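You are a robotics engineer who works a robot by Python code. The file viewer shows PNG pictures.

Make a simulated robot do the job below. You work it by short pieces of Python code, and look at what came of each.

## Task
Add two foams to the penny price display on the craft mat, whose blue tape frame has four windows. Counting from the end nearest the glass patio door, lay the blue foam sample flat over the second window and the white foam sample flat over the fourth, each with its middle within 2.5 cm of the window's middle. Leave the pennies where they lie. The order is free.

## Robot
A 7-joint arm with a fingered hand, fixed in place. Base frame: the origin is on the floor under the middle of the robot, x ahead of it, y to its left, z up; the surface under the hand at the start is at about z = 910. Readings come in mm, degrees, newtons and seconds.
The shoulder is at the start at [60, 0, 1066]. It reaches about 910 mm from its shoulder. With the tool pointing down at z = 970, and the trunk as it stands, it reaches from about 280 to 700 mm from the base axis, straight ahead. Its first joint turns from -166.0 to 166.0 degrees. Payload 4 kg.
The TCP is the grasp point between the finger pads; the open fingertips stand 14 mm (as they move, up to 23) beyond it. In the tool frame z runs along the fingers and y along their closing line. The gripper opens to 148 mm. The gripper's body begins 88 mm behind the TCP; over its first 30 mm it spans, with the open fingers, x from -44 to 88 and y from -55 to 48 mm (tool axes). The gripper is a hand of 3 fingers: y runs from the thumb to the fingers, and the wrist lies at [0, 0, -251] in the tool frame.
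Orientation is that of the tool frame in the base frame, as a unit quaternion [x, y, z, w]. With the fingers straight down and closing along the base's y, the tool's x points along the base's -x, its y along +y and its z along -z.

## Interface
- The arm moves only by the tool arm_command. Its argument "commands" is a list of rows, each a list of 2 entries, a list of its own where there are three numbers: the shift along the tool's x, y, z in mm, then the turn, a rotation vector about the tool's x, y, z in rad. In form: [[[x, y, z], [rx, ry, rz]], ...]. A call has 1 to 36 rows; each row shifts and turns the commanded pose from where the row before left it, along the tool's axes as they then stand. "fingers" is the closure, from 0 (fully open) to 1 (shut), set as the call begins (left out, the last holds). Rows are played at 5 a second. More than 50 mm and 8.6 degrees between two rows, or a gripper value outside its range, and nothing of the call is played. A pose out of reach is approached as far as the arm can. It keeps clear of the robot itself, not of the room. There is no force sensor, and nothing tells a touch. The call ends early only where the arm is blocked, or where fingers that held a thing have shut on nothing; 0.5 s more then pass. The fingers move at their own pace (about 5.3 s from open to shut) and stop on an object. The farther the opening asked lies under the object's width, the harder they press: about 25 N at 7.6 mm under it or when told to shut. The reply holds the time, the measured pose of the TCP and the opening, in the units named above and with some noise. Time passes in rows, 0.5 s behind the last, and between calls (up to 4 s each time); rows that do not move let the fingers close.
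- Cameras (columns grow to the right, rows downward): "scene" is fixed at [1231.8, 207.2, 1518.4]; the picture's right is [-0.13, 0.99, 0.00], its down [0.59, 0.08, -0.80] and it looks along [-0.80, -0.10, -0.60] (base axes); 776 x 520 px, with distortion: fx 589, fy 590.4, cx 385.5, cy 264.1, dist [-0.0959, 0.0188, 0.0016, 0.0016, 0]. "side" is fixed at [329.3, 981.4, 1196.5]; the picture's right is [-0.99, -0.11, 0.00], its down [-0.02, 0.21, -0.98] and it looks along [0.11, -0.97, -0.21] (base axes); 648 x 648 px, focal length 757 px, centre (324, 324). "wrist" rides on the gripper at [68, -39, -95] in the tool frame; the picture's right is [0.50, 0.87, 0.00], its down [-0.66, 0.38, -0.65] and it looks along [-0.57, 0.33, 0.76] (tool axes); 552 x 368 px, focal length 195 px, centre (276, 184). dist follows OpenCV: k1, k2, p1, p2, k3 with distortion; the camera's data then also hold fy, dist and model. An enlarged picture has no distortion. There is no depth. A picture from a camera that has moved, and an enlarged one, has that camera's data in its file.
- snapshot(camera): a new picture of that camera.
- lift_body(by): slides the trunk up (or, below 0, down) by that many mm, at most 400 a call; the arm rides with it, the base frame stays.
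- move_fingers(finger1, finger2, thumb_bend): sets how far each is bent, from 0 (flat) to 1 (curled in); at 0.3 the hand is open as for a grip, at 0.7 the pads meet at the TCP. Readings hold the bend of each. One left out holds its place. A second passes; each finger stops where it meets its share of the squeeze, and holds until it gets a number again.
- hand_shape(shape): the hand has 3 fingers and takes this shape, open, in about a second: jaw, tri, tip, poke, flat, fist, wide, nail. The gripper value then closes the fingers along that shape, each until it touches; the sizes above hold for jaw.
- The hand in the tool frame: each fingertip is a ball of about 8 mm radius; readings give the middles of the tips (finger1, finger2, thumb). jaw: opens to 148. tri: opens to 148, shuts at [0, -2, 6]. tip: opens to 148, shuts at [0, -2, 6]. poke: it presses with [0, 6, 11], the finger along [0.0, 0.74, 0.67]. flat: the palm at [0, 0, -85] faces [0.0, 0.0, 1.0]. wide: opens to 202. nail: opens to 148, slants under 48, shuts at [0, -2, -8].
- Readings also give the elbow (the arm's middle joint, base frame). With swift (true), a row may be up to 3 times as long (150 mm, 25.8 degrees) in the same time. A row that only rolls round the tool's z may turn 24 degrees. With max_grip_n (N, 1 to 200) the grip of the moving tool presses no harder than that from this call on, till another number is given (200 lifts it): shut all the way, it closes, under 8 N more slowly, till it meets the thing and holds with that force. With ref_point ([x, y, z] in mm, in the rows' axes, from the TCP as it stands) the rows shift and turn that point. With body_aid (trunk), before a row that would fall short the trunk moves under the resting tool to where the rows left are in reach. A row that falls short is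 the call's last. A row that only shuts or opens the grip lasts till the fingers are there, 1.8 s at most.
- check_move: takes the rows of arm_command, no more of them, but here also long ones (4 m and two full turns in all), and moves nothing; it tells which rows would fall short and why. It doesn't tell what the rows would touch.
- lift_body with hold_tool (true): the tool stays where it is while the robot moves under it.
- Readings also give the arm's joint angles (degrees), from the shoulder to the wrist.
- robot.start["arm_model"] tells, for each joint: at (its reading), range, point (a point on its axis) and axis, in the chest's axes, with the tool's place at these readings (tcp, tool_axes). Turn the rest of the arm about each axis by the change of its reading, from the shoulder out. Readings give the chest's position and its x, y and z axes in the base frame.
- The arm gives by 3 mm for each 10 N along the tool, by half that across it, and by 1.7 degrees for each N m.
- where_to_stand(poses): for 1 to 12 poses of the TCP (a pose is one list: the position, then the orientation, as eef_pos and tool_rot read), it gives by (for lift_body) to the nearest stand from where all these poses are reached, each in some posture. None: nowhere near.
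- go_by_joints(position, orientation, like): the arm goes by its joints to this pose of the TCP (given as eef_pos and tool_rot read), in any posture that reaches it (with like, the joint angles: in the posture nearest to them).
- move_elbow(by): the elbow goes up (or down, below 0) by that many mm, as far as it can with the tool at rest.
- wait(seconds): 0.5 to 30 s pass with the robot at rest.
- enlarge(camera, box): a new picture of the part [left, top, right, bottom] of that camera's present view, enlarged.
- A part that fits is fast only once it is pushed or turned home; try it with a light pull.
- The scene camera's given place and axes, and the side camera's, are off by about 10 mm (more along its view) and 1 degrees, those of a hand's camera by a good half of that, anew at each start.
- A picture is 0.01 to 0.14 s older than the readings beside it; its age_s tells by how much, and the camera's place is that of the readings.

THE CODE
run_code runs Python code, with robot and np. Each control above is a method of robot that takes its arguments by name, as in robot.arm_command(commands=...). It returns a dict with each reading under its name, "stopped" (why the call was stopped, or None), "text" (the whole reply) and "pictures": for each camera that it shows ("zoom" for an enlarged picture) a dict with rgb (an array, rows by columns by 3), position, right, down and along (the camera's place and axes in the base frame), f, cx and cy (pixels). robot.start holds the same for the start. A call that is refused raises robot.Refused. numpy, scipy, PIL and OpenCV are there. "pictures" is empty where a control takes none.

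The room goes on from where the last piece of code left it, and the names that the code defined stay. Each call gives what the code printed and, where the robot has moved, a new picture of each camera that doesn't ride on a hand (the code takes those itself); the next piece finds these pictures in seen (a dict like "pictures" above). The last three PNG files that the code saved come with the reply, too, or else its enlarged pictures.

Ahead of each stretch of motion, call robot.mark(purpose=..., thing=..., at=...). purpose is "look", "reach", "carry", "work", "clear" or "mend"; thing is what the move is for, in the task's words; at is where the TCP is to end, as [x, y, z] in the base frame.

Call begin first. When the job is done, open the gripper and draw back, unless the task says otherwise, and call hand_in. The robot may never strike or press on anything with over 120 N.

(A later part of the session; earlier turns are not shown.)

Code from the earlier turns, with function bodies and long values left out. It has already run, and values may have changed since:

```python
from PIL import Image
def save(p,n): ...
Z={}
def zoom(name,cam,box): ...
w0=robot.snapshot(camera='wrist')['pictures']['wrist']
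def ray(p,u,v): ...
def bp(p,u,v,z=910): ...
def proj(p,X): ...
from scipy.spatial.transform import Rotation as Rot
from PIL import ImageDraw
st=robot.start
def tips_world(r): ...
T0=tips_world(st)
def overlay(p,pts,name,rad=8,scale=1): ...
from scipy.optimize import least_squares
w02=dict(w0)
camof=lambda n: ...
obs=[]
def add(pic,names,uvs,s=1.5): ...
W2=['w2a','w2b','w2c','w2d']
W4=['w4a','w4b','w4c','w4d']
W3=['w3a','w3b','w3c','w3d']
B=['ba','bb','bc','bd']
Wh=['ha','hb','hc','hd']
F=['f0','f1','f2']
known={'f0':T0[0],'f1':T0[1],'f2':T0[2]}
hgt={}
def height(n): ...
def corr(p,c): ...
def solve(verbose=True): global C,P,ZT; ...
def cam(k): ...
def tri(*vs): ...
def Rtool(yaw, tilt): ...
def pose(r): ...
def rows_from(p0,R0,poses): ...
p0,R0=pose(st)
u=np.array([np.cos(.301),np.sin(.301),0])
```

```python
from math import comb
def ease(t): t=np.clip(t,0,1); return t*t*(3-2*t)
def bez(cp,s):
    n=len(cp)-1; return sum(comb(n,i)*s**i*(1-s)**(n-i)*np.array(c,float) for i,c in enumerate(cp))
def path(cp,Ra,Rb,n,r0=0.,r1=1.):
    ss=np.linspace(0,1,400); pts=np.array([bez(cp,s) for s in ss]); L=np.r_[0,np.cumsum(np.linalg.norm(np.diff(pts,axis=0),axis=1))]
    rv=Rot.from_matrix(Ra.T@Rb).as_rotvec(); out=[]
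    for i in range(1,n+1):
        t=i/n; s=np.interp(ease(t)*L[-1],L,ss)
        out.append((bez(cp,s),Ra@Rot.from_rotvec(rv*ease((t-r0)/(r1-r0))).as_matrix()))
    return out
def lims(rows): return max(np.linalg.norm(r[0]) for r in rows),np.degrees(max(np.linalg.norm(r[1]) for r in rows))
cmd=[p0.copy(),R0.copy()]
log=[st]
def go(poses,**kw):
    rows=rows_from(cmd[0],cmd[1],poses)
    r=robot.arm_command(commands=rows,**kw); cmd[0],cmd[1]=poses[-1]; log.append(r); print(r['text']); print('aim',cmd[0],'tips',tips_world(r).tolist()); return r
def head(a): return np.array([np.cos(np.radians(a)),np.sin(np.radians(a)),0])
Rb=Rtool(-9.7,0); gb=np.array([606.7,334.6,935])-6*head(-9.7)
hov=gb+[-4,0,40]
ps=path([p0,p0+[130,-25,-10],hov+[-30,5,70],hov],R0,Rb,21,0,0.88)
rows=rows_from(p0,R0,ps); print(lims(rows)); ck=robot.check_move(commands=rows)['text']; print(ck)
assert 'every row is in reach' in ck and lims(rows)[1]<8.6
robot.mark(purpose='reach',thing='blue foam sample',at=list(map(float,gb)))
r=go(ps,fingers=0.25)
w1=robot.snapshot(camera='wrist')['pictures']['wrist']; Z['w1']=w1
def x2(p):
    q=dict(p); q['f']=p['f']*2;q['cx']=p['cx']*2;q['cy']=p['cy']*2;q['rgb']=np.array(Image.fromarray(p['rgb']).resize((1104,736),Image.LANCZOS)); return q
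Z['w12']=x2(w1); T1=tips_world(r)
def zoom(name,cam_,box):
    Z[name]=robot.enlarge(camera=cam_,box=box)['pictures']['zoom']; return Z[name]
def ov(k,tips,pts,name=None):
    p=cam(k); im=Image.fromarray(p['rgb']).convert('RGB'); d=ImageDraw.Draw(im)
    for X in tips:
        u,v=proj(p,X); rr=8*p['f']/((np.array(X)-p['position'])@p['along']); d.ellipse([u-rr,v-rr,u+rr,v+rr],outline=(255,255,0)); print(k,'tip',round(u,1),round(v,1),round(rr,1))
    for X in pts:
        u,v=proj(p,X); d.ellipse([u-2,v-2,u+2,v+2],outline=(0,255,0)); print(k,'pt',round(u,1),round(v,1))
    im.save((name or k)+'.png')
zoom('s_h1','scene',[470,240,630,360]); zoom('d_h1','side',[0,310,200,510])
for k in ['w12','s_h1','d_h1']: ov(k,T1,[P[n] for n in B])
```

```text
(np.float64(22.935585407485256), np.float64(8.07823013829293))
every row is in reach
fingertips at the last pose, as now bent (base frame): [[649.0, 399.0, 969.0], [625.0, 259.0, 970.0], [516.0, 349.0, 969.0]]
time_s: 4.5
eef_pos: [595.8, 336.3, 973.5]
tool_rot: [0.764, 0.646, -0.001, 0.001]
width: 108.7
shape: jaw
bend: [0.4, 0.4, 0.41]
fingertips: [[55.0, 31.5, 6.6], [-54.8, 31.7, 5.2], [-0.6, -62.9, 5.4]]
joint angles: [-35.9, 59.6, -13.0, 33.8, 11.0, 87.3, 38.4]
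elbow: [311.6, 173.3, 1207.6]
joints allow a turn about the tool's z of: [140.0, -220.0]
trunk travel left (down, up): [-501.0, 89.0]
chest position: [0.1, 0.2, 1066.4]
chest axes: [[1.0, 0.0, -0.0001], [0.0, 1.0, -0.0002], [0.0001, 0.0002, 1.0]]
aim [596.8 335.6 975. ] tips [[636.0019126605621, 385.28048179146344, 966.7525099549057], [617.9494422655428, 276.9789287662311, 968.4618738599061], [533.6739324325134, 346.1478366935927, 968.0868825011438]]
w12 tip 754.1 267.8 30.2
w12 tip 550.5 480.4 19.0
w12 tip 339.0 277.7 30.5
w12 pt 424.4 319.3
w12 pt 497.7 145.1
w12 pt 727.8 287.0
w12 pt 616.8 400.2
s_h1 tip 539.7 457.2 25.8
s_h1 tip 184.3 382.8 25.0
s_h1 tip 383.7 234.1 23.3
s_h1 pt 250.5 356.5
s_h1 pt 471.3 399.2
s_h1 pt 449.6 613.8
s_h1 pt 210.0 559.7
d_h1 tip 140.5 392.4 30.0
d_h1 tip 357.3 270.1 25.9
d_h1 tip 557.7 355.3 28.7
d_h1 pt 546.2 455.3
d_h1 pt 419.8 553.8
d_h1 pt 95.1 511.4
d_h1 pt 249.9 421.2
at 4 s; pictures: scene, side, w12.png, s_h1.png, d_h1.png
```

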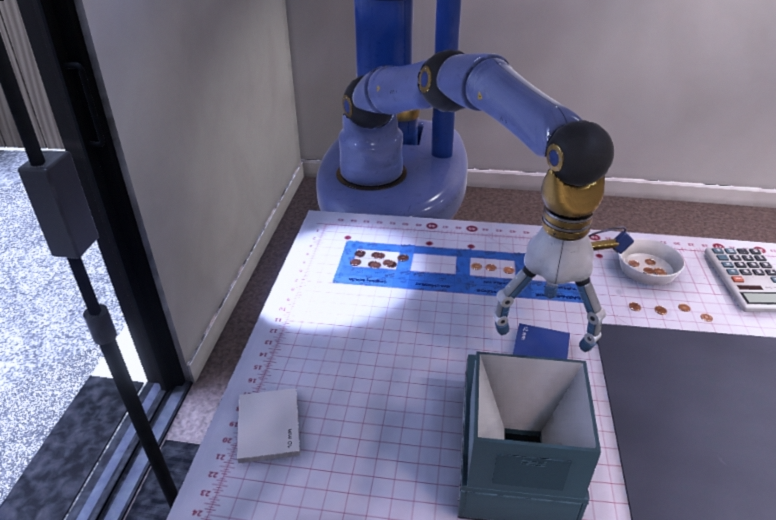

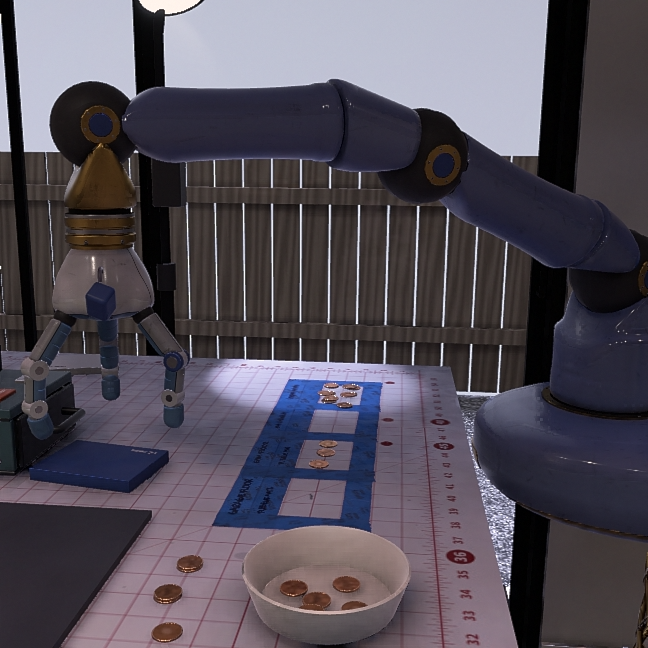

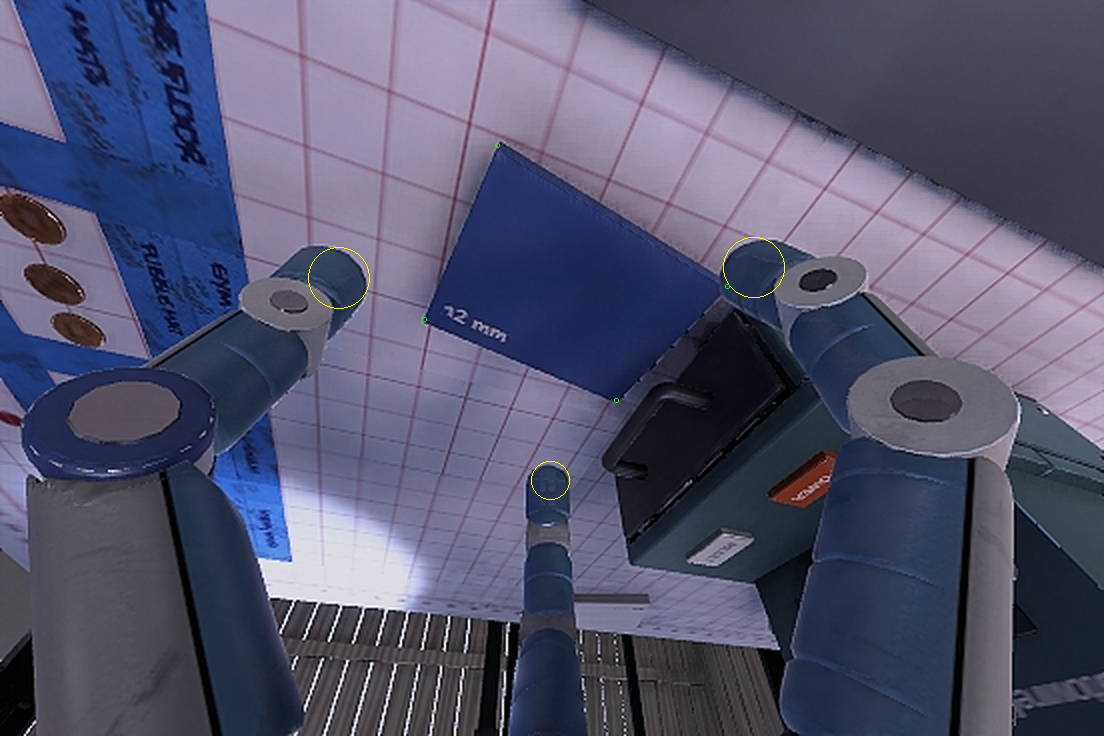

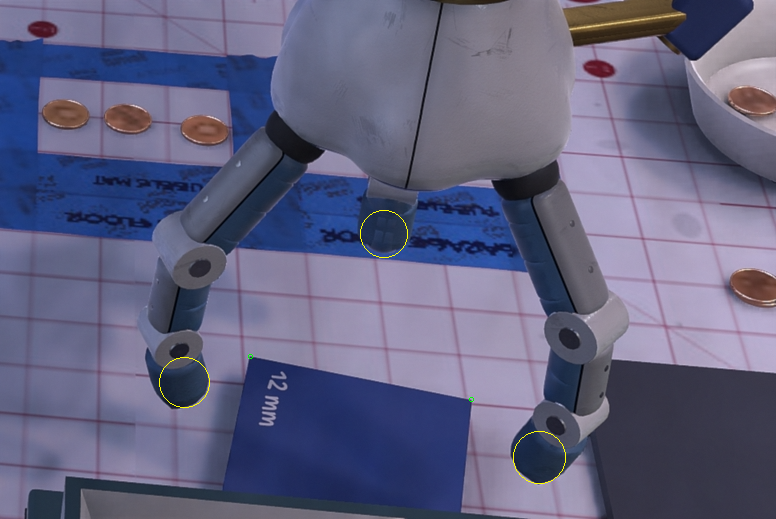

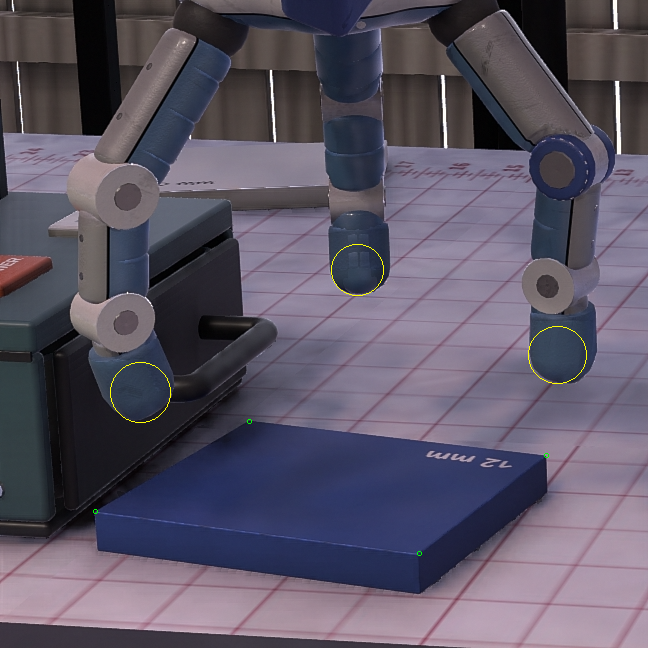

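```python
zoom('w1a','wrist',[180,60,405,210]); ov('w1a',T1,[P[n] for n in B])
zoom('w1b','wrist',[0,50,210,190]); ov('w1b',[],[P[n] for n in ['w3c','w3d','w4d']])
zoom('d_h1b','side',[10,370,140,500]); ov('d_h1b',T1[:2],[P[n] for n in B]+[P[n]-[0,0,12] for n in B])
```

```text
w1a tip 483.4 181.4 37.0
w1a tip 233.7 442.1 23.3
w1a tip -25.7 193.4 37.4
w1a pt 79.1 244.5
w1a pt 169.0 30.9
w1a pt 451.1 204.9
w1a pt 314.9 343.7
w1b pt 128.2 143.9
w1b pt 202.5 337.4
w1b pt 92.4 51.1
d_h1b tip 166.3 304.5 46.1
d_h1b tip 499.9 116.4 39.8
d_h1b pt 790.4 401.3
d_h1b pt 596.1 552.9
d_h1b pt 96.4 487.6
d_h1b pt 334.6 348.8
d_h1b pt 792.5 459.5
d_h1b pt 599.1 616.7
d_h1b pt 101.1 549.2
d_h1b pt 338.1 405.2
at 4 s; pictures: w1a.png, w1b.png, d_h1b.png
```

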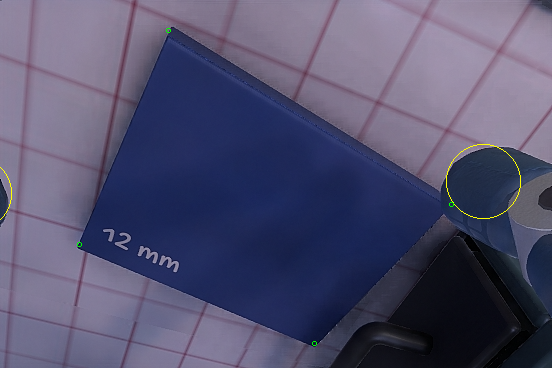

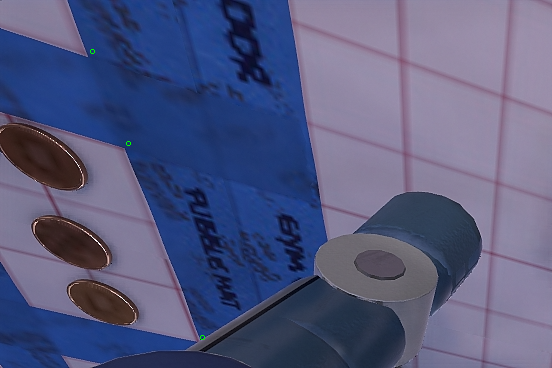

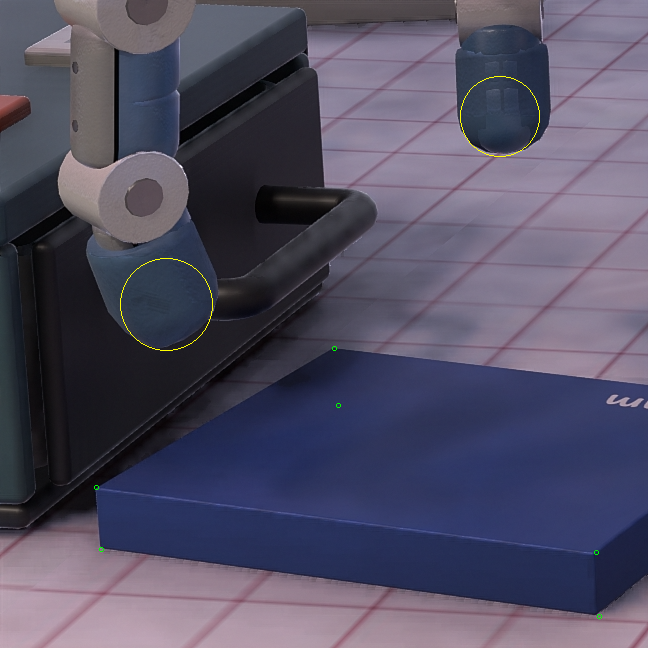

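```python
add('w1a',['ba','bb','bd'],[(78,246),(166,35),(314,346)],2)
add('w1b',['w3c','w3d','w4d'],[(125,148),(199,341),(87,56)],2)
known.update({'g0':T1[0],'g1':T1[1],'g2':T1[2]})
add('d_h1b',['g0','g1'],[(168,304),(502,114)],3)
add('d_h1',['g2'],[(559,354)],2)
add('s_h1',['g0','g1','g2'],[(538,457),(183,384),(384,234)],2.5)
add('w12',['g0','g1','g2'],[(753,269),(548,481),(337,277)],3)
solve()
print('hopper',tri(('s_box',140,77),('w12',1100,730))[0], [bp(cam('s_box'),414,102,z) for z in (1050,1075,1100)],[bp(cam('s_box'),140,77,z) for z in (1050,1075,1100)])
```

```text
cost 17.026922630768343 199
[[0.78, -7.11, 2.78, -0.14, -1.11, 0.14], [-6.64, 2.23, 1.5, 0.47, 0.74, -0.38], [1.58, -6.97, 4.98, 0.16, 0.24, 0.72]]
table 910.234551249789 0.3594528021918559
ba [550.7 306.1 922.2] [0.4 0.5 0.4]
bb [563.2 379.9 922.1] [0.4 0.4 0.4]
bc [663.3 362.7 922.2] [0.8 1.1 0.4]
bd [649.9 289.  922.2] [0.6 0.9 0.4]
ha [738.8 -67.7 920.3] [1.  1.4 0.5]
hb [716.6   4.5 920.1] [0.9 1.2 0.4]
hc [813.2  34.6 920.3] [0.9 1.2 0.4]
hd [835.7 -37.6 920.3] [1.  1.4 0.5]
k [529.6 422.  916.2] [0.5 0.6 0.5]
w2a [375.5 128.5 910.2] [0.7 0.8 0.5]
w2b [375.7 204.6 910.2] [0.6 0.7 0.4]
w2c [426.1 205.  910.2] [0.6 0.7 0.4]
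w2d [426.9 127.4 910.2] [0.7 0.8 0.5]
w3a [376.  229.2 910.2] [0.6 0.7 0.4]
w3b [375.6 305.4 910.3] [0.5 0.7 0.4]
w3c [427.1 305.4 910.3] [0.4 0.5 0.4]
w3d [427.  230.  910.3] [0.5 0.7 0.4]
w4a [376.3 330.7 910.2] [0.5 0.7 0.4]
w4b [375.7 407.6 910.3] [0.5 0.7 0.4]
w4c [427.8 406.6 910.3] [0.5 0.7 0.4]
w4d [426.9 330.  910.3] [0.4 0.4 0.4]
w2a ctr [401.1 166.4 910.2] sides [76.1 50.4 77.6 51.5] ang -0.4422339909141876
w3a ctr [401.4 267.5 910.3] sides [76.2 51.5 75.4 50.9] ang 0.3664761571932776
w4a ctr [401.7 368.7 910.3] sides [77.  52.1 76.6 50.6] ang -0.9871594037924216
ba ctr [606.8 334.4 922.2] sides [ 74.8 101.6  74.9 100.7] ang -9.773001654375689
ha ctr [776.1 -16.6 920.2] sides [ 75.5 101.2  75.6 101.4] ang 17.27293934188734
hopper [ 783.5  272.  1057. ] [array([ 747.3,  356.2, 1050. ]), array([ 772.6,  348.3, 1075. ]), array([ 797.9,  340.4, 1100. ])] [array([ 747.2,  235.8, 1050. ]), array([ 772.5,  234.3, 1075. ]), array([ 797.8,  232.8, 1100. ])]
at 4 s; pictures: none, as the robot has not moved
```

```python
gb=np.array([606.8,334.4,927.7])-6*head(-9.7)+[0.8,-0.5,0]
ps=path([cmd[0],gb+[0,0,20],gb],Rb,Rb,7)
ck=robot.check_move(commands=rows_from(cmd[0],cmd[1],ps))['text']; print(ck)
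robot.mark(purpose='reach',thing='blue foam sample',at=list(map(float,gb)))
r=go(ps)
tz=tips_world(r)[:,2]
if r['stopped'] is None and tz.min()>918.2 and tz.max()<922.2:
    r=go([(gb,Rb)],fingers=0.46,max_grip_n=10)
def look(tag,sbox,dbox,pts):
    Z['w'+tag]=x2(robot.snapshot(camera='wrist')['pictures']['wrist'])
    zoom('s'+tag,'scene',sbox); zoom('d'+tag,'side',dbox)
    for k in 'wsd': ov(k+tag,tips_world(log[-1]),pts)
look('_2',[470,270,630,390],[0,330,200,530],[P[n] for n in B])
```

```text
every row is in reach
fingertips at the last pose, as now bent (base frame): [[643.0, 383.0, 922.0], [624.0, 275.0, 922.0], [540.0, 345.0, 922.0]]
time_s: 6.4
eef_pos: [601.1, 333.8, 927.5]
tool_rot: [0.764, 0.646, 0.0, 0.001]
width: 108.7
shape: jaw
bend: [0.4, 0.4, 0.41]
fingertips: [[55.0, 31.5, 6.6], [-54.8, 31.7, 5.2], [-0.6, -62.9, 5.4]]
joint angles: [-35.9, 61.3, -12.6, 39.0, 11.0, 80.5, 37.5]
elbow: [316.6, 176.9, 1195.5]
joints allow a turn about the tool's z of: [140.0, -220.0]
trunk travel left (down, up): [-501.0, 89.0]
chest position: [0.1, 0.2, 1066.4]
chest axes: [[1.0, 0.0, -0.0001], [0.0, 1.0, -0.0002], [0.0001, 0.0002, 1.0]]
aim [601.7 334.9 927.7] tips [[641.3120194243231, 382.78919064987167, 920.8771083892018], [623.2572838714383, 274.4855032851721, 922.4191289224016], [538.9822382926096, 343.654752235985, 922.0047712667068]]
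w_2 tip 748.5 271.3 30.5
w_2 tip 546.2 483.7 19.1
w_2 tip 329.4 282.2 30.7
w_2 pt 368.7 391.0
w_2 pt 447.0 174.9
w_2 pt 766.7 352.8
w_2 pt 618.9 476.3
s_2 tip 505.1 440.7 25.0
s_2 tip 161.3 365.6 24.2
s_2 tip 356.7 213.5 22.6
s_2 pt 249.9 226.4
s_2 pt 469.6 269.2
s_2 pt 448.1 483.8
s_2 pt 207.9 429.8
d_2 tip 137.8 483.4 29.4
d_2 tip 350.8 342.7 25.4
d_2 tip 547.2 441.3 28.2
d_2 pt 546.1 390.5
d_2 pt 420.1 488.6
d_2 pt 95.1 446.4
d_2 pt 249.9 356.0
at 6 s; pictures: scene, side, w_2.png, s_2.png, d_2.png
```

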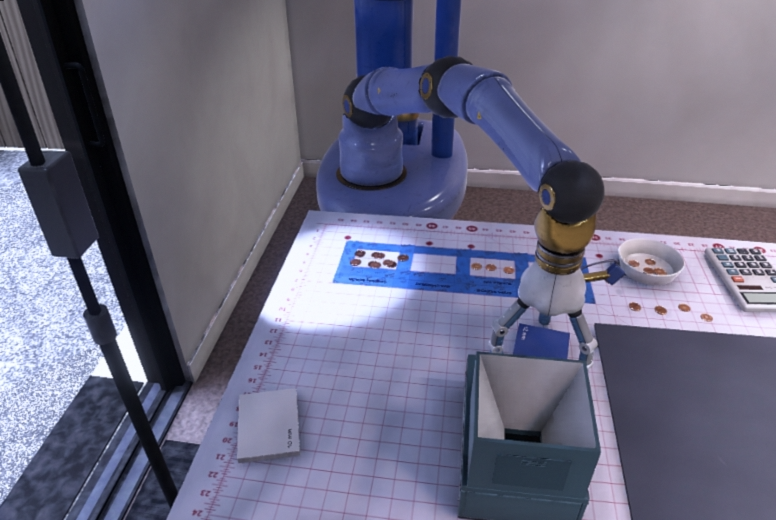

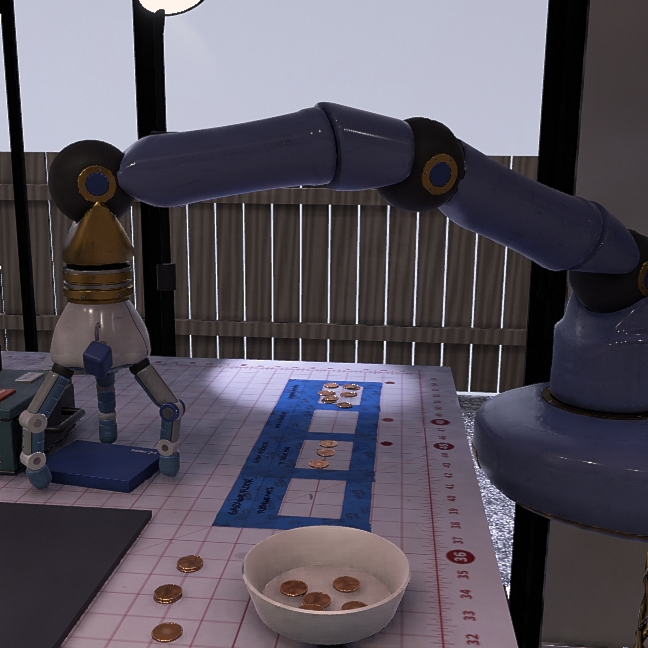

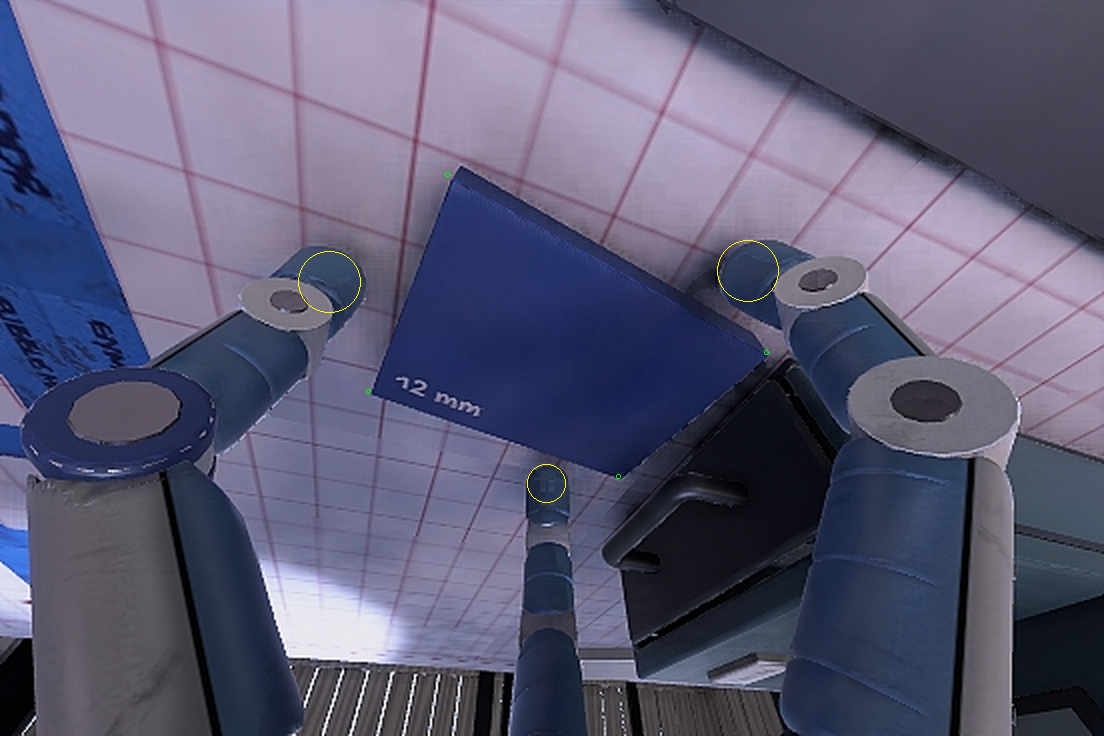

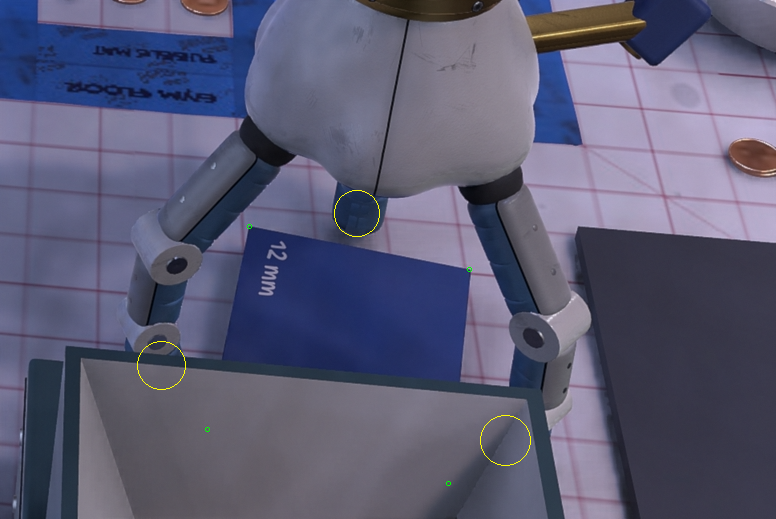

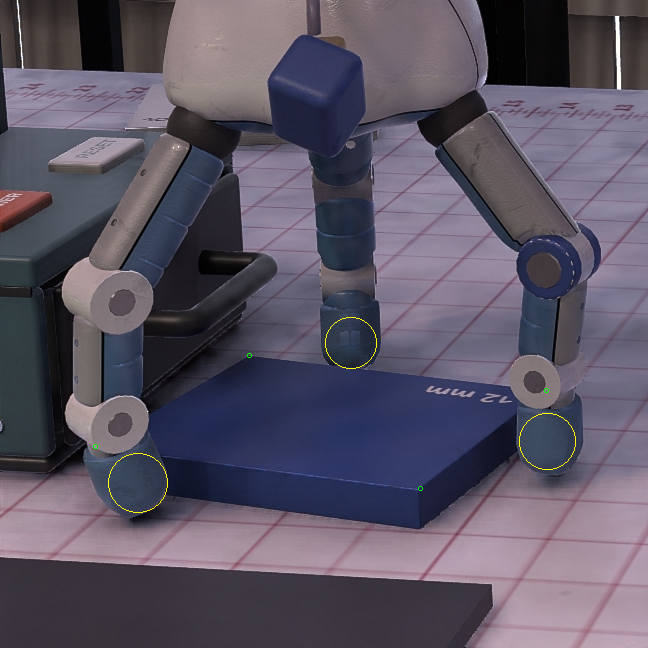

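```python
gb=gb+[0,0,-1.0]
robot.mark(purpose='reach',thing='blue foam sample',at=list(map(float,gb)))
r=go([(gb,Rb)]*2,fingers=0.46,max_grip_n=10)
look('_3',[470,270,630,390],[0,330,200,530],[P[n] for n in B])
```

```text
time_s: 8.3
eef_pos: [602.3, 334.5, 926.5]
tool_rot: [0.764, 0.646, 0.0, 0.002]
width: 81.4
shape: jaw
bend: [0.5, 0.5, 0.47]
fingertips: [[39.9, 22.0, 5.8], [-40.3, 21.8, 5.9], [0.2, -52.1, 6.9]]
joint angles: [-35.9, 61.5, -12.6, 38.7, 11.0, 80.5, 37.6]
elbow: [317.7, 176.5, 1194.5]
joints allow a turn about the tool's z of: [140.0, -220.0]
trunk travel left (down, up): [-501.0, 89.0]
chest position: [0.1, 0.2, 1066.4]
chest axes: [[1.0, 0.0, -0.0001], [0.0, 1.0, -0.0002], [0.0001, 0.0002, 1.0]]
aim [601.7 334.9 926.7] tips [[630.6408504958961, 370.1705730977327, 920.66421315943], [617.1134383466398, 291.1194010884941, 920.7706298400825], [550.9759668177131, 343.3355438874104, 919.4404828694047]]
w_3 tip 684.5 303.6 29.0
w_3 tip 543.7 458.2 20.4
w_3 tip 377.2 297.1 29.4
w_3 pt 366.0 395.7
w_3 pt 443.3 181.0
w_3 pt 764.7 357.3
w_3 pt 617.2 479.6
s_3 tip 460.8 413.0 24.7
s_3 tip 211.4 360.4 24.1
s_3 tip 357.2 241.8 22.8
s_3 pt 249.9 226.4
s_3 pt 469.6 269.2
s_3 pt 448.1 483.8
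s_3 pt 207.9 429.8
d_3 tip 195.8 467.6 28.9
d_3 tip 350.2 367.4 26.0
d_3 tip 506.7 447.4 28.1
d_3 pt 546.1 390.5
d_3 pt 420.1 488.6
d_3 pt 95.1 446.4
d_3 pt 249.9 356.0
at 8 s; pictures: scene, side, w_3.png, s_3.png, d_3.png
```

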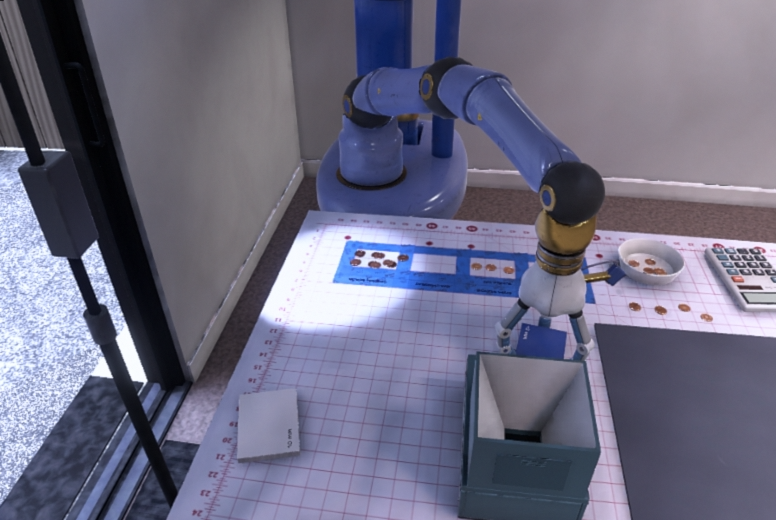

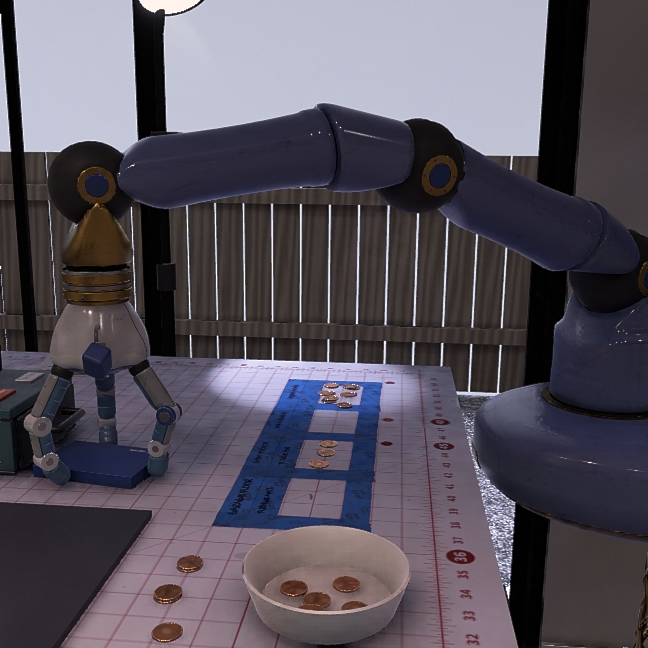

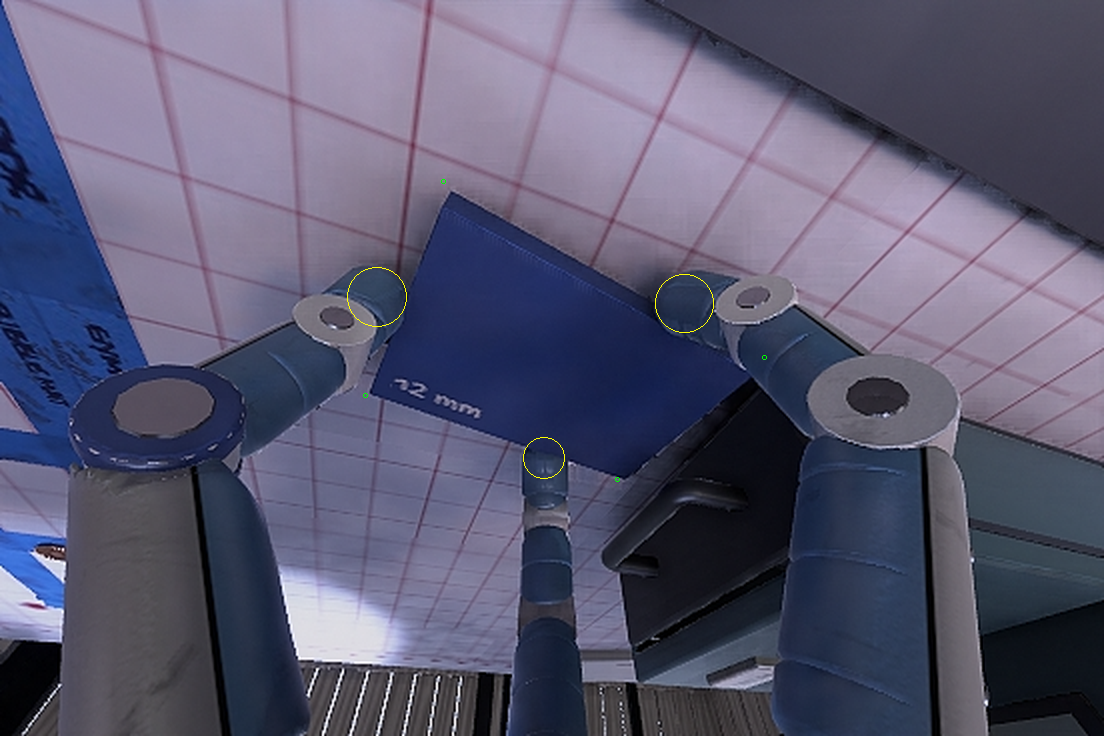

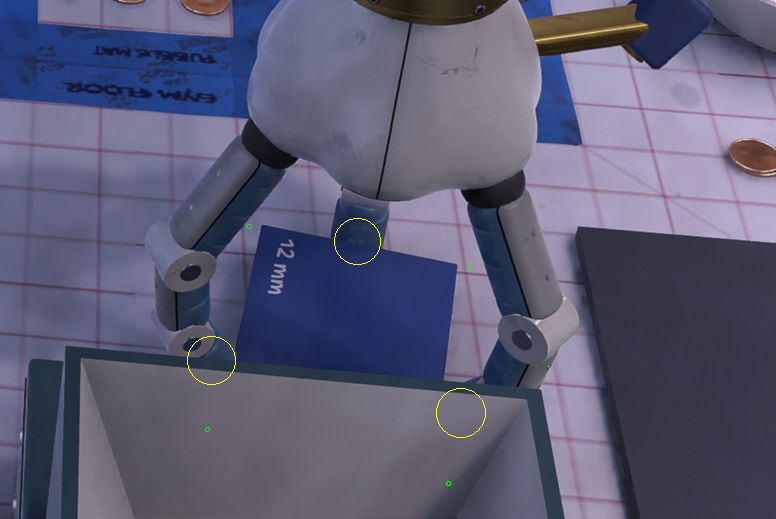

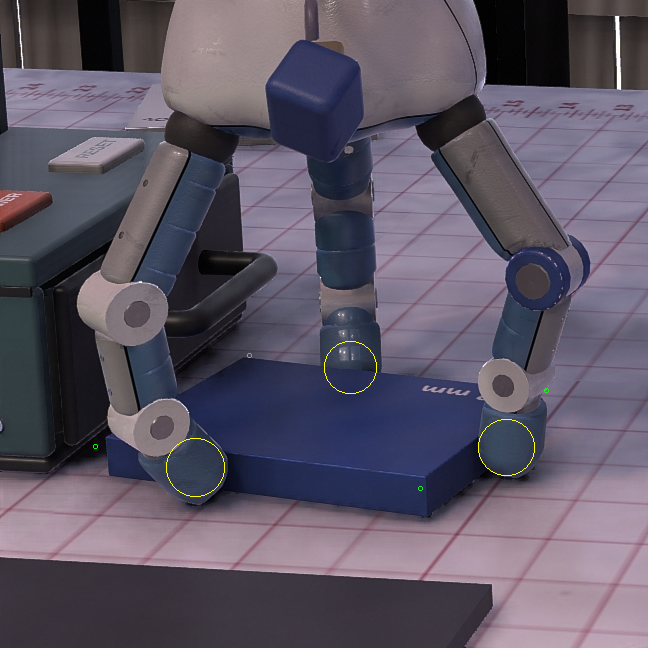

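```python
Rp=Rtool(0,0)
pb=np.array([401.1-5.8,167.5,926.9])
ps=path([gb,gb+[-40,4,30],pb+[40,12,75],pb+[0,0,12]],Rb,Rp,20,0.2,0.9)
print([ (p-gb) for p,_ in ps[:5]])
rows=rows_from(cmd[0],cmd[1],ps); ck=robot.check_move(commands=rows)['text']; print(ck,lims(rows))
assert 'every row is in reach' in ck
robot.mark(purpose='carry',thing='blue foam sample',at=list(map(float,pb)))
r=go(ps)
look('_4',[365,205,505,305],[260,350,410,480],[P[n] for n in W2])
```

```text
[array([-1.7,  0.1,  1.2]), array([-6.5, -0.6,  4.5]), array([-14.1,  -3.3,   9.2]), array([-23.9,  -8.6,  14.5]), array([-35.3, -16.5,  19.9])]
every row is in reach
fingertips at the last pose, as now bent (base frame): [[418.0, 207.0, 934.0], [418.0, 127.0, 934.0], [344.0, 167.0, 934.0]] (np.float64(21.320766188667466), np.float64(1.0322157434402333))
time_s: 12.8
eef_pos: [395.5, 167.3, 939.9]
tool_rot: [0.709, 0.705, 0.0, 0.002]
width: 79.5
shape: jaw
bend: [0.49, 0.49, 0.48]
fingertips: [[40.6, 25.5, 5.9], [-41.8, 22.9, 5.0], [0.0, -47.7, 6.1]]
joint angles: [-40.8, 13.9, -15.9, 119.7, 4.8, 47.0, 22.3]
elbow: [153.7, 66.7, 1384.6]
joints allow a turn about the tool's z of: [200.0, -260.0]
trunk travel left (down, up): [-501.0, 89.0]
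chest position: [-0.0, 0.1, 1066.3]
chest axes: [[1.0, 0.0, 0.0], [0.0, 1.0, -0.0001], [0.0, 0.0001, 1.0]]
aim [395.3 167.5 938.9] tips [[421.2459953386482, 207.7382827019836, 933.957860979684], [418.1769893269048, 125.35718378329716, 935.082913444899], [347.81816126676733, 167.55237398845668, 933.664732372388]]
w_4 tip 702.7 309.1 29.1
w_4 tip 548.0 465.9 20.5
w_4 tip 396.4 307.8 29.4
w_4 pt 457.5 378.7
w_4 pt 551.6 207.0
w_4 pt 685.8 282.6
w_4 pt 567.3 421.6
s_4 tip 506.1 291.5 24.7
s_4 tip 254.0 264.9 24.4
s_4 tip 398.0 158.1 23.2
s_4 pt 275.9 251.8
s_4 pt 498.5 268.2
s_4 pt 492.6 358.0
s_4 pt 256.4 341.8
d_4 tip 227.6 311.3 32.1
d_4 tip 272.3 212.5 29.2
d_4 tip 526.4 274.5 30.9
d_4 pt 426.0 309.1
d_4 pt 409.2 405.3
d_4 pt 209.1 397.1
d_4 pt 239.1 300.3
at 13 s; pictures: scene, side, w_4.png, s_4.png, d_4.png
```

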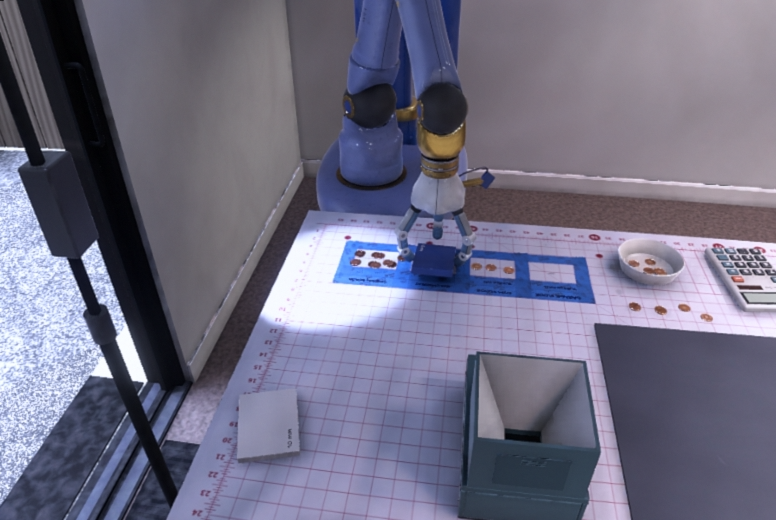

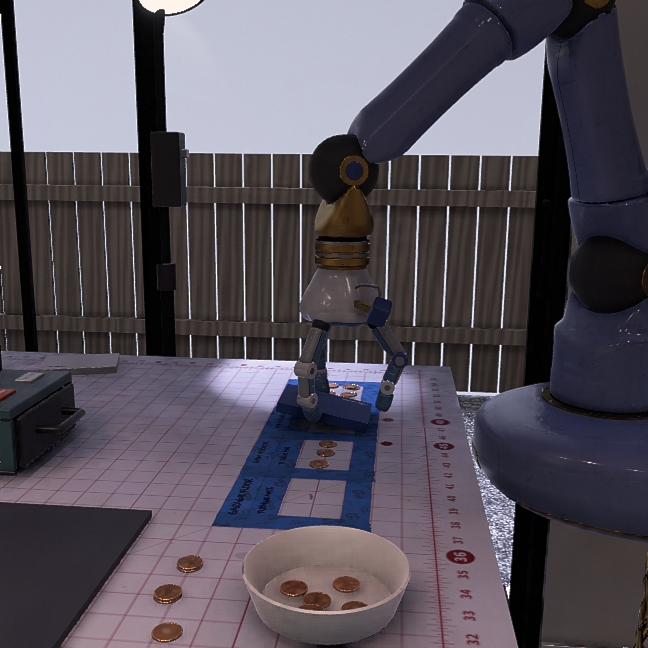

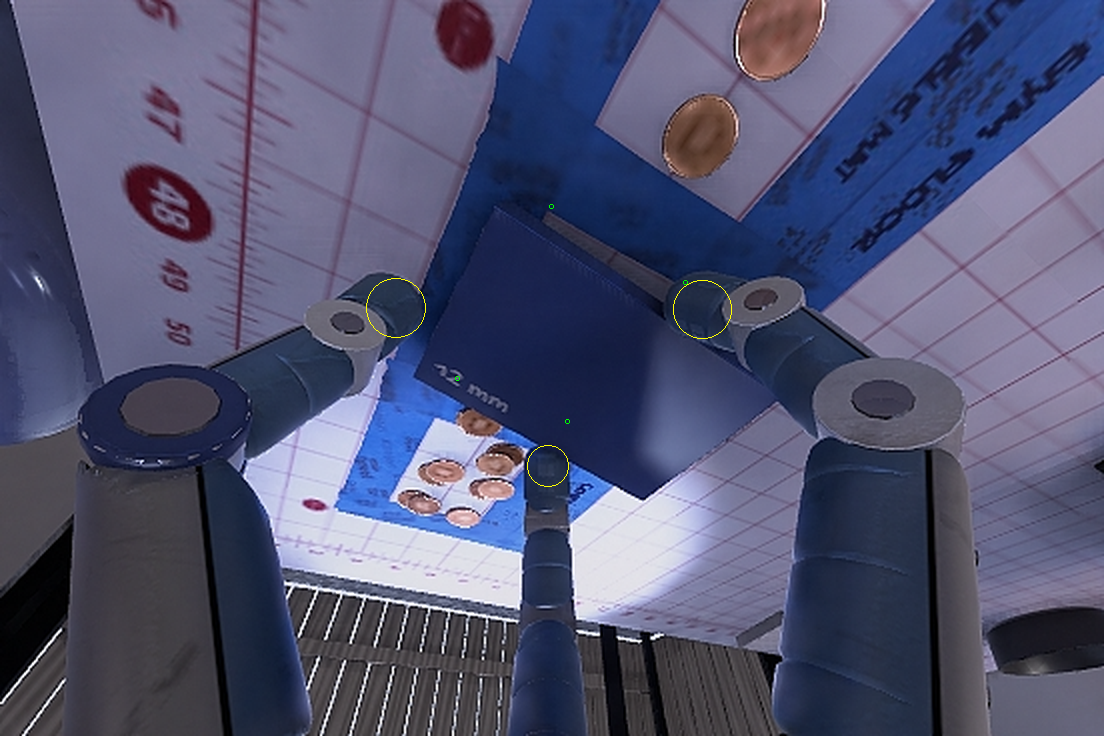

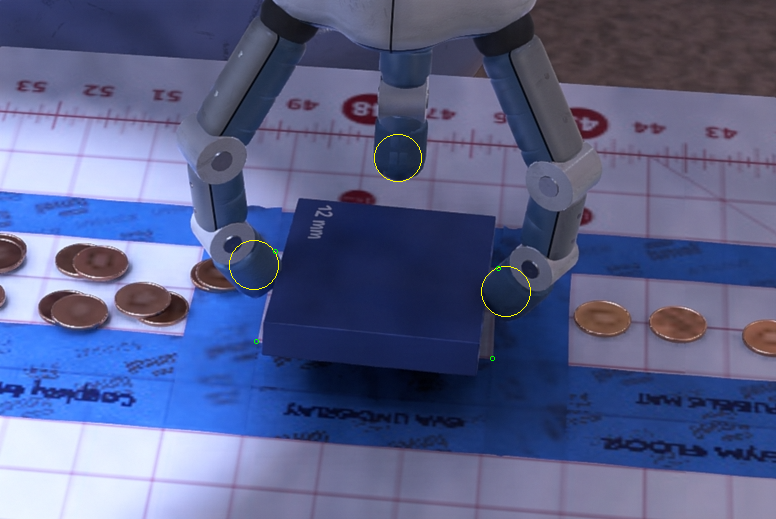

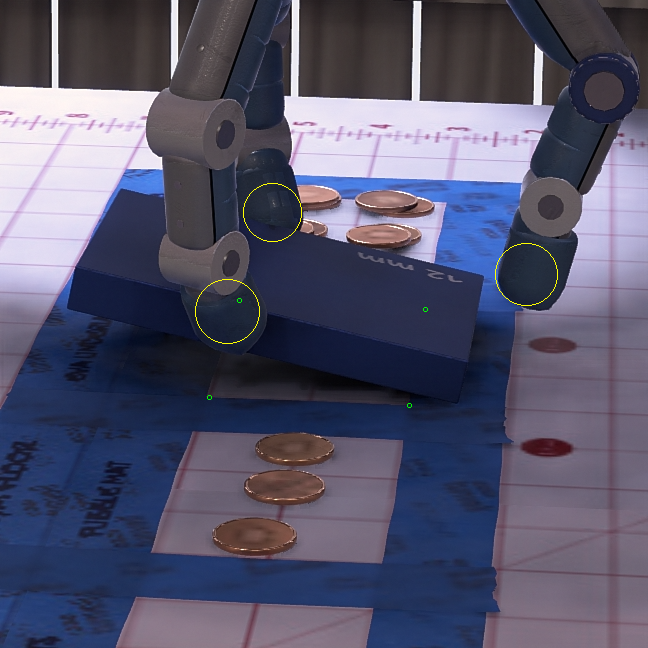

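```python
cs=[tri(('s_4',299,198),('d_4',484,275),('w_4',416,377)),tri(('s_4',496,216),('d_4',468,363),('w_4',494,207)),tri(('s_4',479,343),('d_4',78,265)),tri(('s_4',264,322),('d_4',117,189),('w_4',645,500))]
for c in cs: print(c)
q=np.array([c[0] for c in cs]); print(q.mean(0),np.linalg.norm(q-np.roll(q,-1,0),axis=1))
print([bp(cam('s_4'),*a,912)[:2] for a in [(603,316),(677,322),(143,298),(160,307)]],[bp(cam('d_4'),*a,912)[:2] for a in [(294,446),(285,484),(255,534)]])
```

```text
(array([360. , 134.6, 922.7]), [np.float64(0.2), np.float64(0.3), np.float64(0.4)])
(array([361. , 201.7, 921.4]), [np.float64(0.8), np.float64(0.5), np.float64(1.0)])
(array([460.1, 200.5, 942.1]), [np.float64(0.2), np.float64(0.2)])
(array([459.1, 132.7, 942.5]), [np.float64(0.5), np.float64(0.9), np.float64(0.7)])
[410.1 167.4 932.2] [ 67.1 101.3  67.8 101.1]
[array([400.9, 240.2]), array([401.3, 264.5]), array([409.7,  87.3]), array([414. ,  93.6])] [array([401.3, 241. ]), array([401.1, 265.8]), array([404.9, 296.6])]
at 13 s; pictures: none, as the robot has not moved
```

```python
pb=np.array([387.8,167.7,926.7])
ps=path([cmd[0],pb+[1,0,7],pb],Rp,Rp,5)
robot.mark(purpose='carry',thing='blue foam sample',at=list(map(float,pb)))
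r=go(ps)
if r['stopped'] is None:
    robot.mark(purpose='clear',thing='blue foam sample',at=list(map(float,pb)))
    r=go([(pb,Rp)],fingers=0.27)
look('_5',[365,205,505,305],[260,350,410,480],[P[n] for n in W2])
zoom('s_all','scene',[0,0,776,520]); Z['d_all']=robot.snapshot(camera='side')['pictures']['side']
import cv2
sp=st['pictures']['scene']; Z['s_raw']=dict(sp)
def und(u,v):
    K=np.array([[sp['f'],0,sp['cx']],[0,sp['fy'],sp['cy']],[0,0,1]]); q=cv2.undistortPoints(np.array([[[u,v]]],float),K,np.array(sp['dist']))[0,0]; return q[0]*sp['f']+sp['cx'],q[1]*sp['f']+sp['cy']
print('lamp pole',tri(('s_raw',*und(100,325)),('d_all',166,277)),tri(('s_raw',*und(57,205)),('d_all',168,168)))
o,d=ray(cam('d_all'),170,14); print('lamp head ray',[o+d*(y-o[1])/d[1] for y in (100,0,-100,-200)])
```

```text
time_s: 14.3
eef_pos: [387.5, 167.3, 928.0]
tool_rot: [0.708, 0.706, 0.0, 0.002]
width: 79.6
shape: jaw
bend: [0.49, 0.49, 0.48]
fingertips: [[41.0, 24.2, 6.3], [-41.2, 24.1, 6.6], [0.0, -47.7, 6.1]]
joint angles: [-41.1, 14.1, -15.6, 122.0, 5.0, 44.4, 22.6]
elbow: [151.3, 69.7, 1383.9]
joints allow a turn about the tool's z of: [200.0, -210.0]
trunk travel left (down, up): [-501.0, 89.0]
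chest position: [-0.0, 0.1, 1066.3]
chest axes: [[1.0, 0.0, 0.0], [0.0, 1.0, -0.0001], [0.0, 0.0001, 1.0]]
aim [387.8 167.7 926.7] tips [[411.83374918976017, 208.21346398533967, 921.6527868249002], [411.5017381144819, 126.01355441210599, 921.5847074734121], [339.8176132135112, 167.41746436945337, 921.7649224170355]]
time_s: 15.2
eef_pos: [387.6, 167.4, 927.9]
tool_rot: [0.709, 0.705, 0.0, 0.002]
width: 106.9
shape: jaw
bend: [0.41, 0.41, 0.42]
fingertips: [[54.5, 31.0, 6.1], [-54.1, 30.7, 6.3], [-0.7, -62.8, 5.5]]
joint angles: [-41.1, 14.1, -15.6, 122.0, 5.0, 44.4, 22.6]
elbow: [151.3, 69.7, 1383.9]
joints allow a turn about the tool's z of: [200.0, -210.0]
trunk travel left (down, up): [-501.0, 89.0]
chest position: [-0.0, 0.1, 1066.3]
chest axes: [[1.0, 0.0, 0.0], [0.0, 1.0, -0.0001], [0.0, 0.0001, 1.0]]
aim [387.8 167.7 926.7] tips [[418.9251462924248, 221.70634223924938, 921.7342557341628], [418.0108621500235, 113.10964359664302, 921.8397471266667], [324.8128077142371, 167.0394600434126, 922.2238661211751]]
w_5 tip 756.1 276.3 30.8
w_5 tip 549.6 482.9 19.2
w_5 tip 336.3 285.0 30.9
w_5 pt 471.4 406.4
w_5 pt 577.3 235.6
w_5 pt 715.0 311.4
w_5 pt 583.9 447.9
s_5 tip 547.2 320.6 24.5
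s_5 tip 216.8 294.4 24.2
s_5 tip 399.9 148.8 22.7
s_5 pt 275.9 251.8
s_5 pt 498.5 268.2
s_5 pt 492.6 358.0
s_5 pt 256.4 341.8
d_5 tip 230.3 377.2 32.5
d_5 tip 276.8 245.6 28.8
d_5 tip 614.2 319.5 30.8
d_5 pt 426.0 309.1
d_5 pt 409.2 405.3
d_5 pt 209.1 397.1
d_5 pt 239.1 300.3
lamp pole (array([ 722.5, -254.2, 1007.6]), [np.float64(0.4), np.float64(0.4)]) (array([ 713.8, -256. , 1187.6]), [np.float64(0.1), np.float64(0.1)])
lamp head ray [array([ 597. ,  100. , 1358.8]), array([ 626.6,    0. , 1377.5]), array([ 656.2, -100. , 1396.2]), array([ 685.8, -200. , 1414.9])]
at 15 s; pictures: scene, side, w_5.png, s_5.png, d_5.png
```

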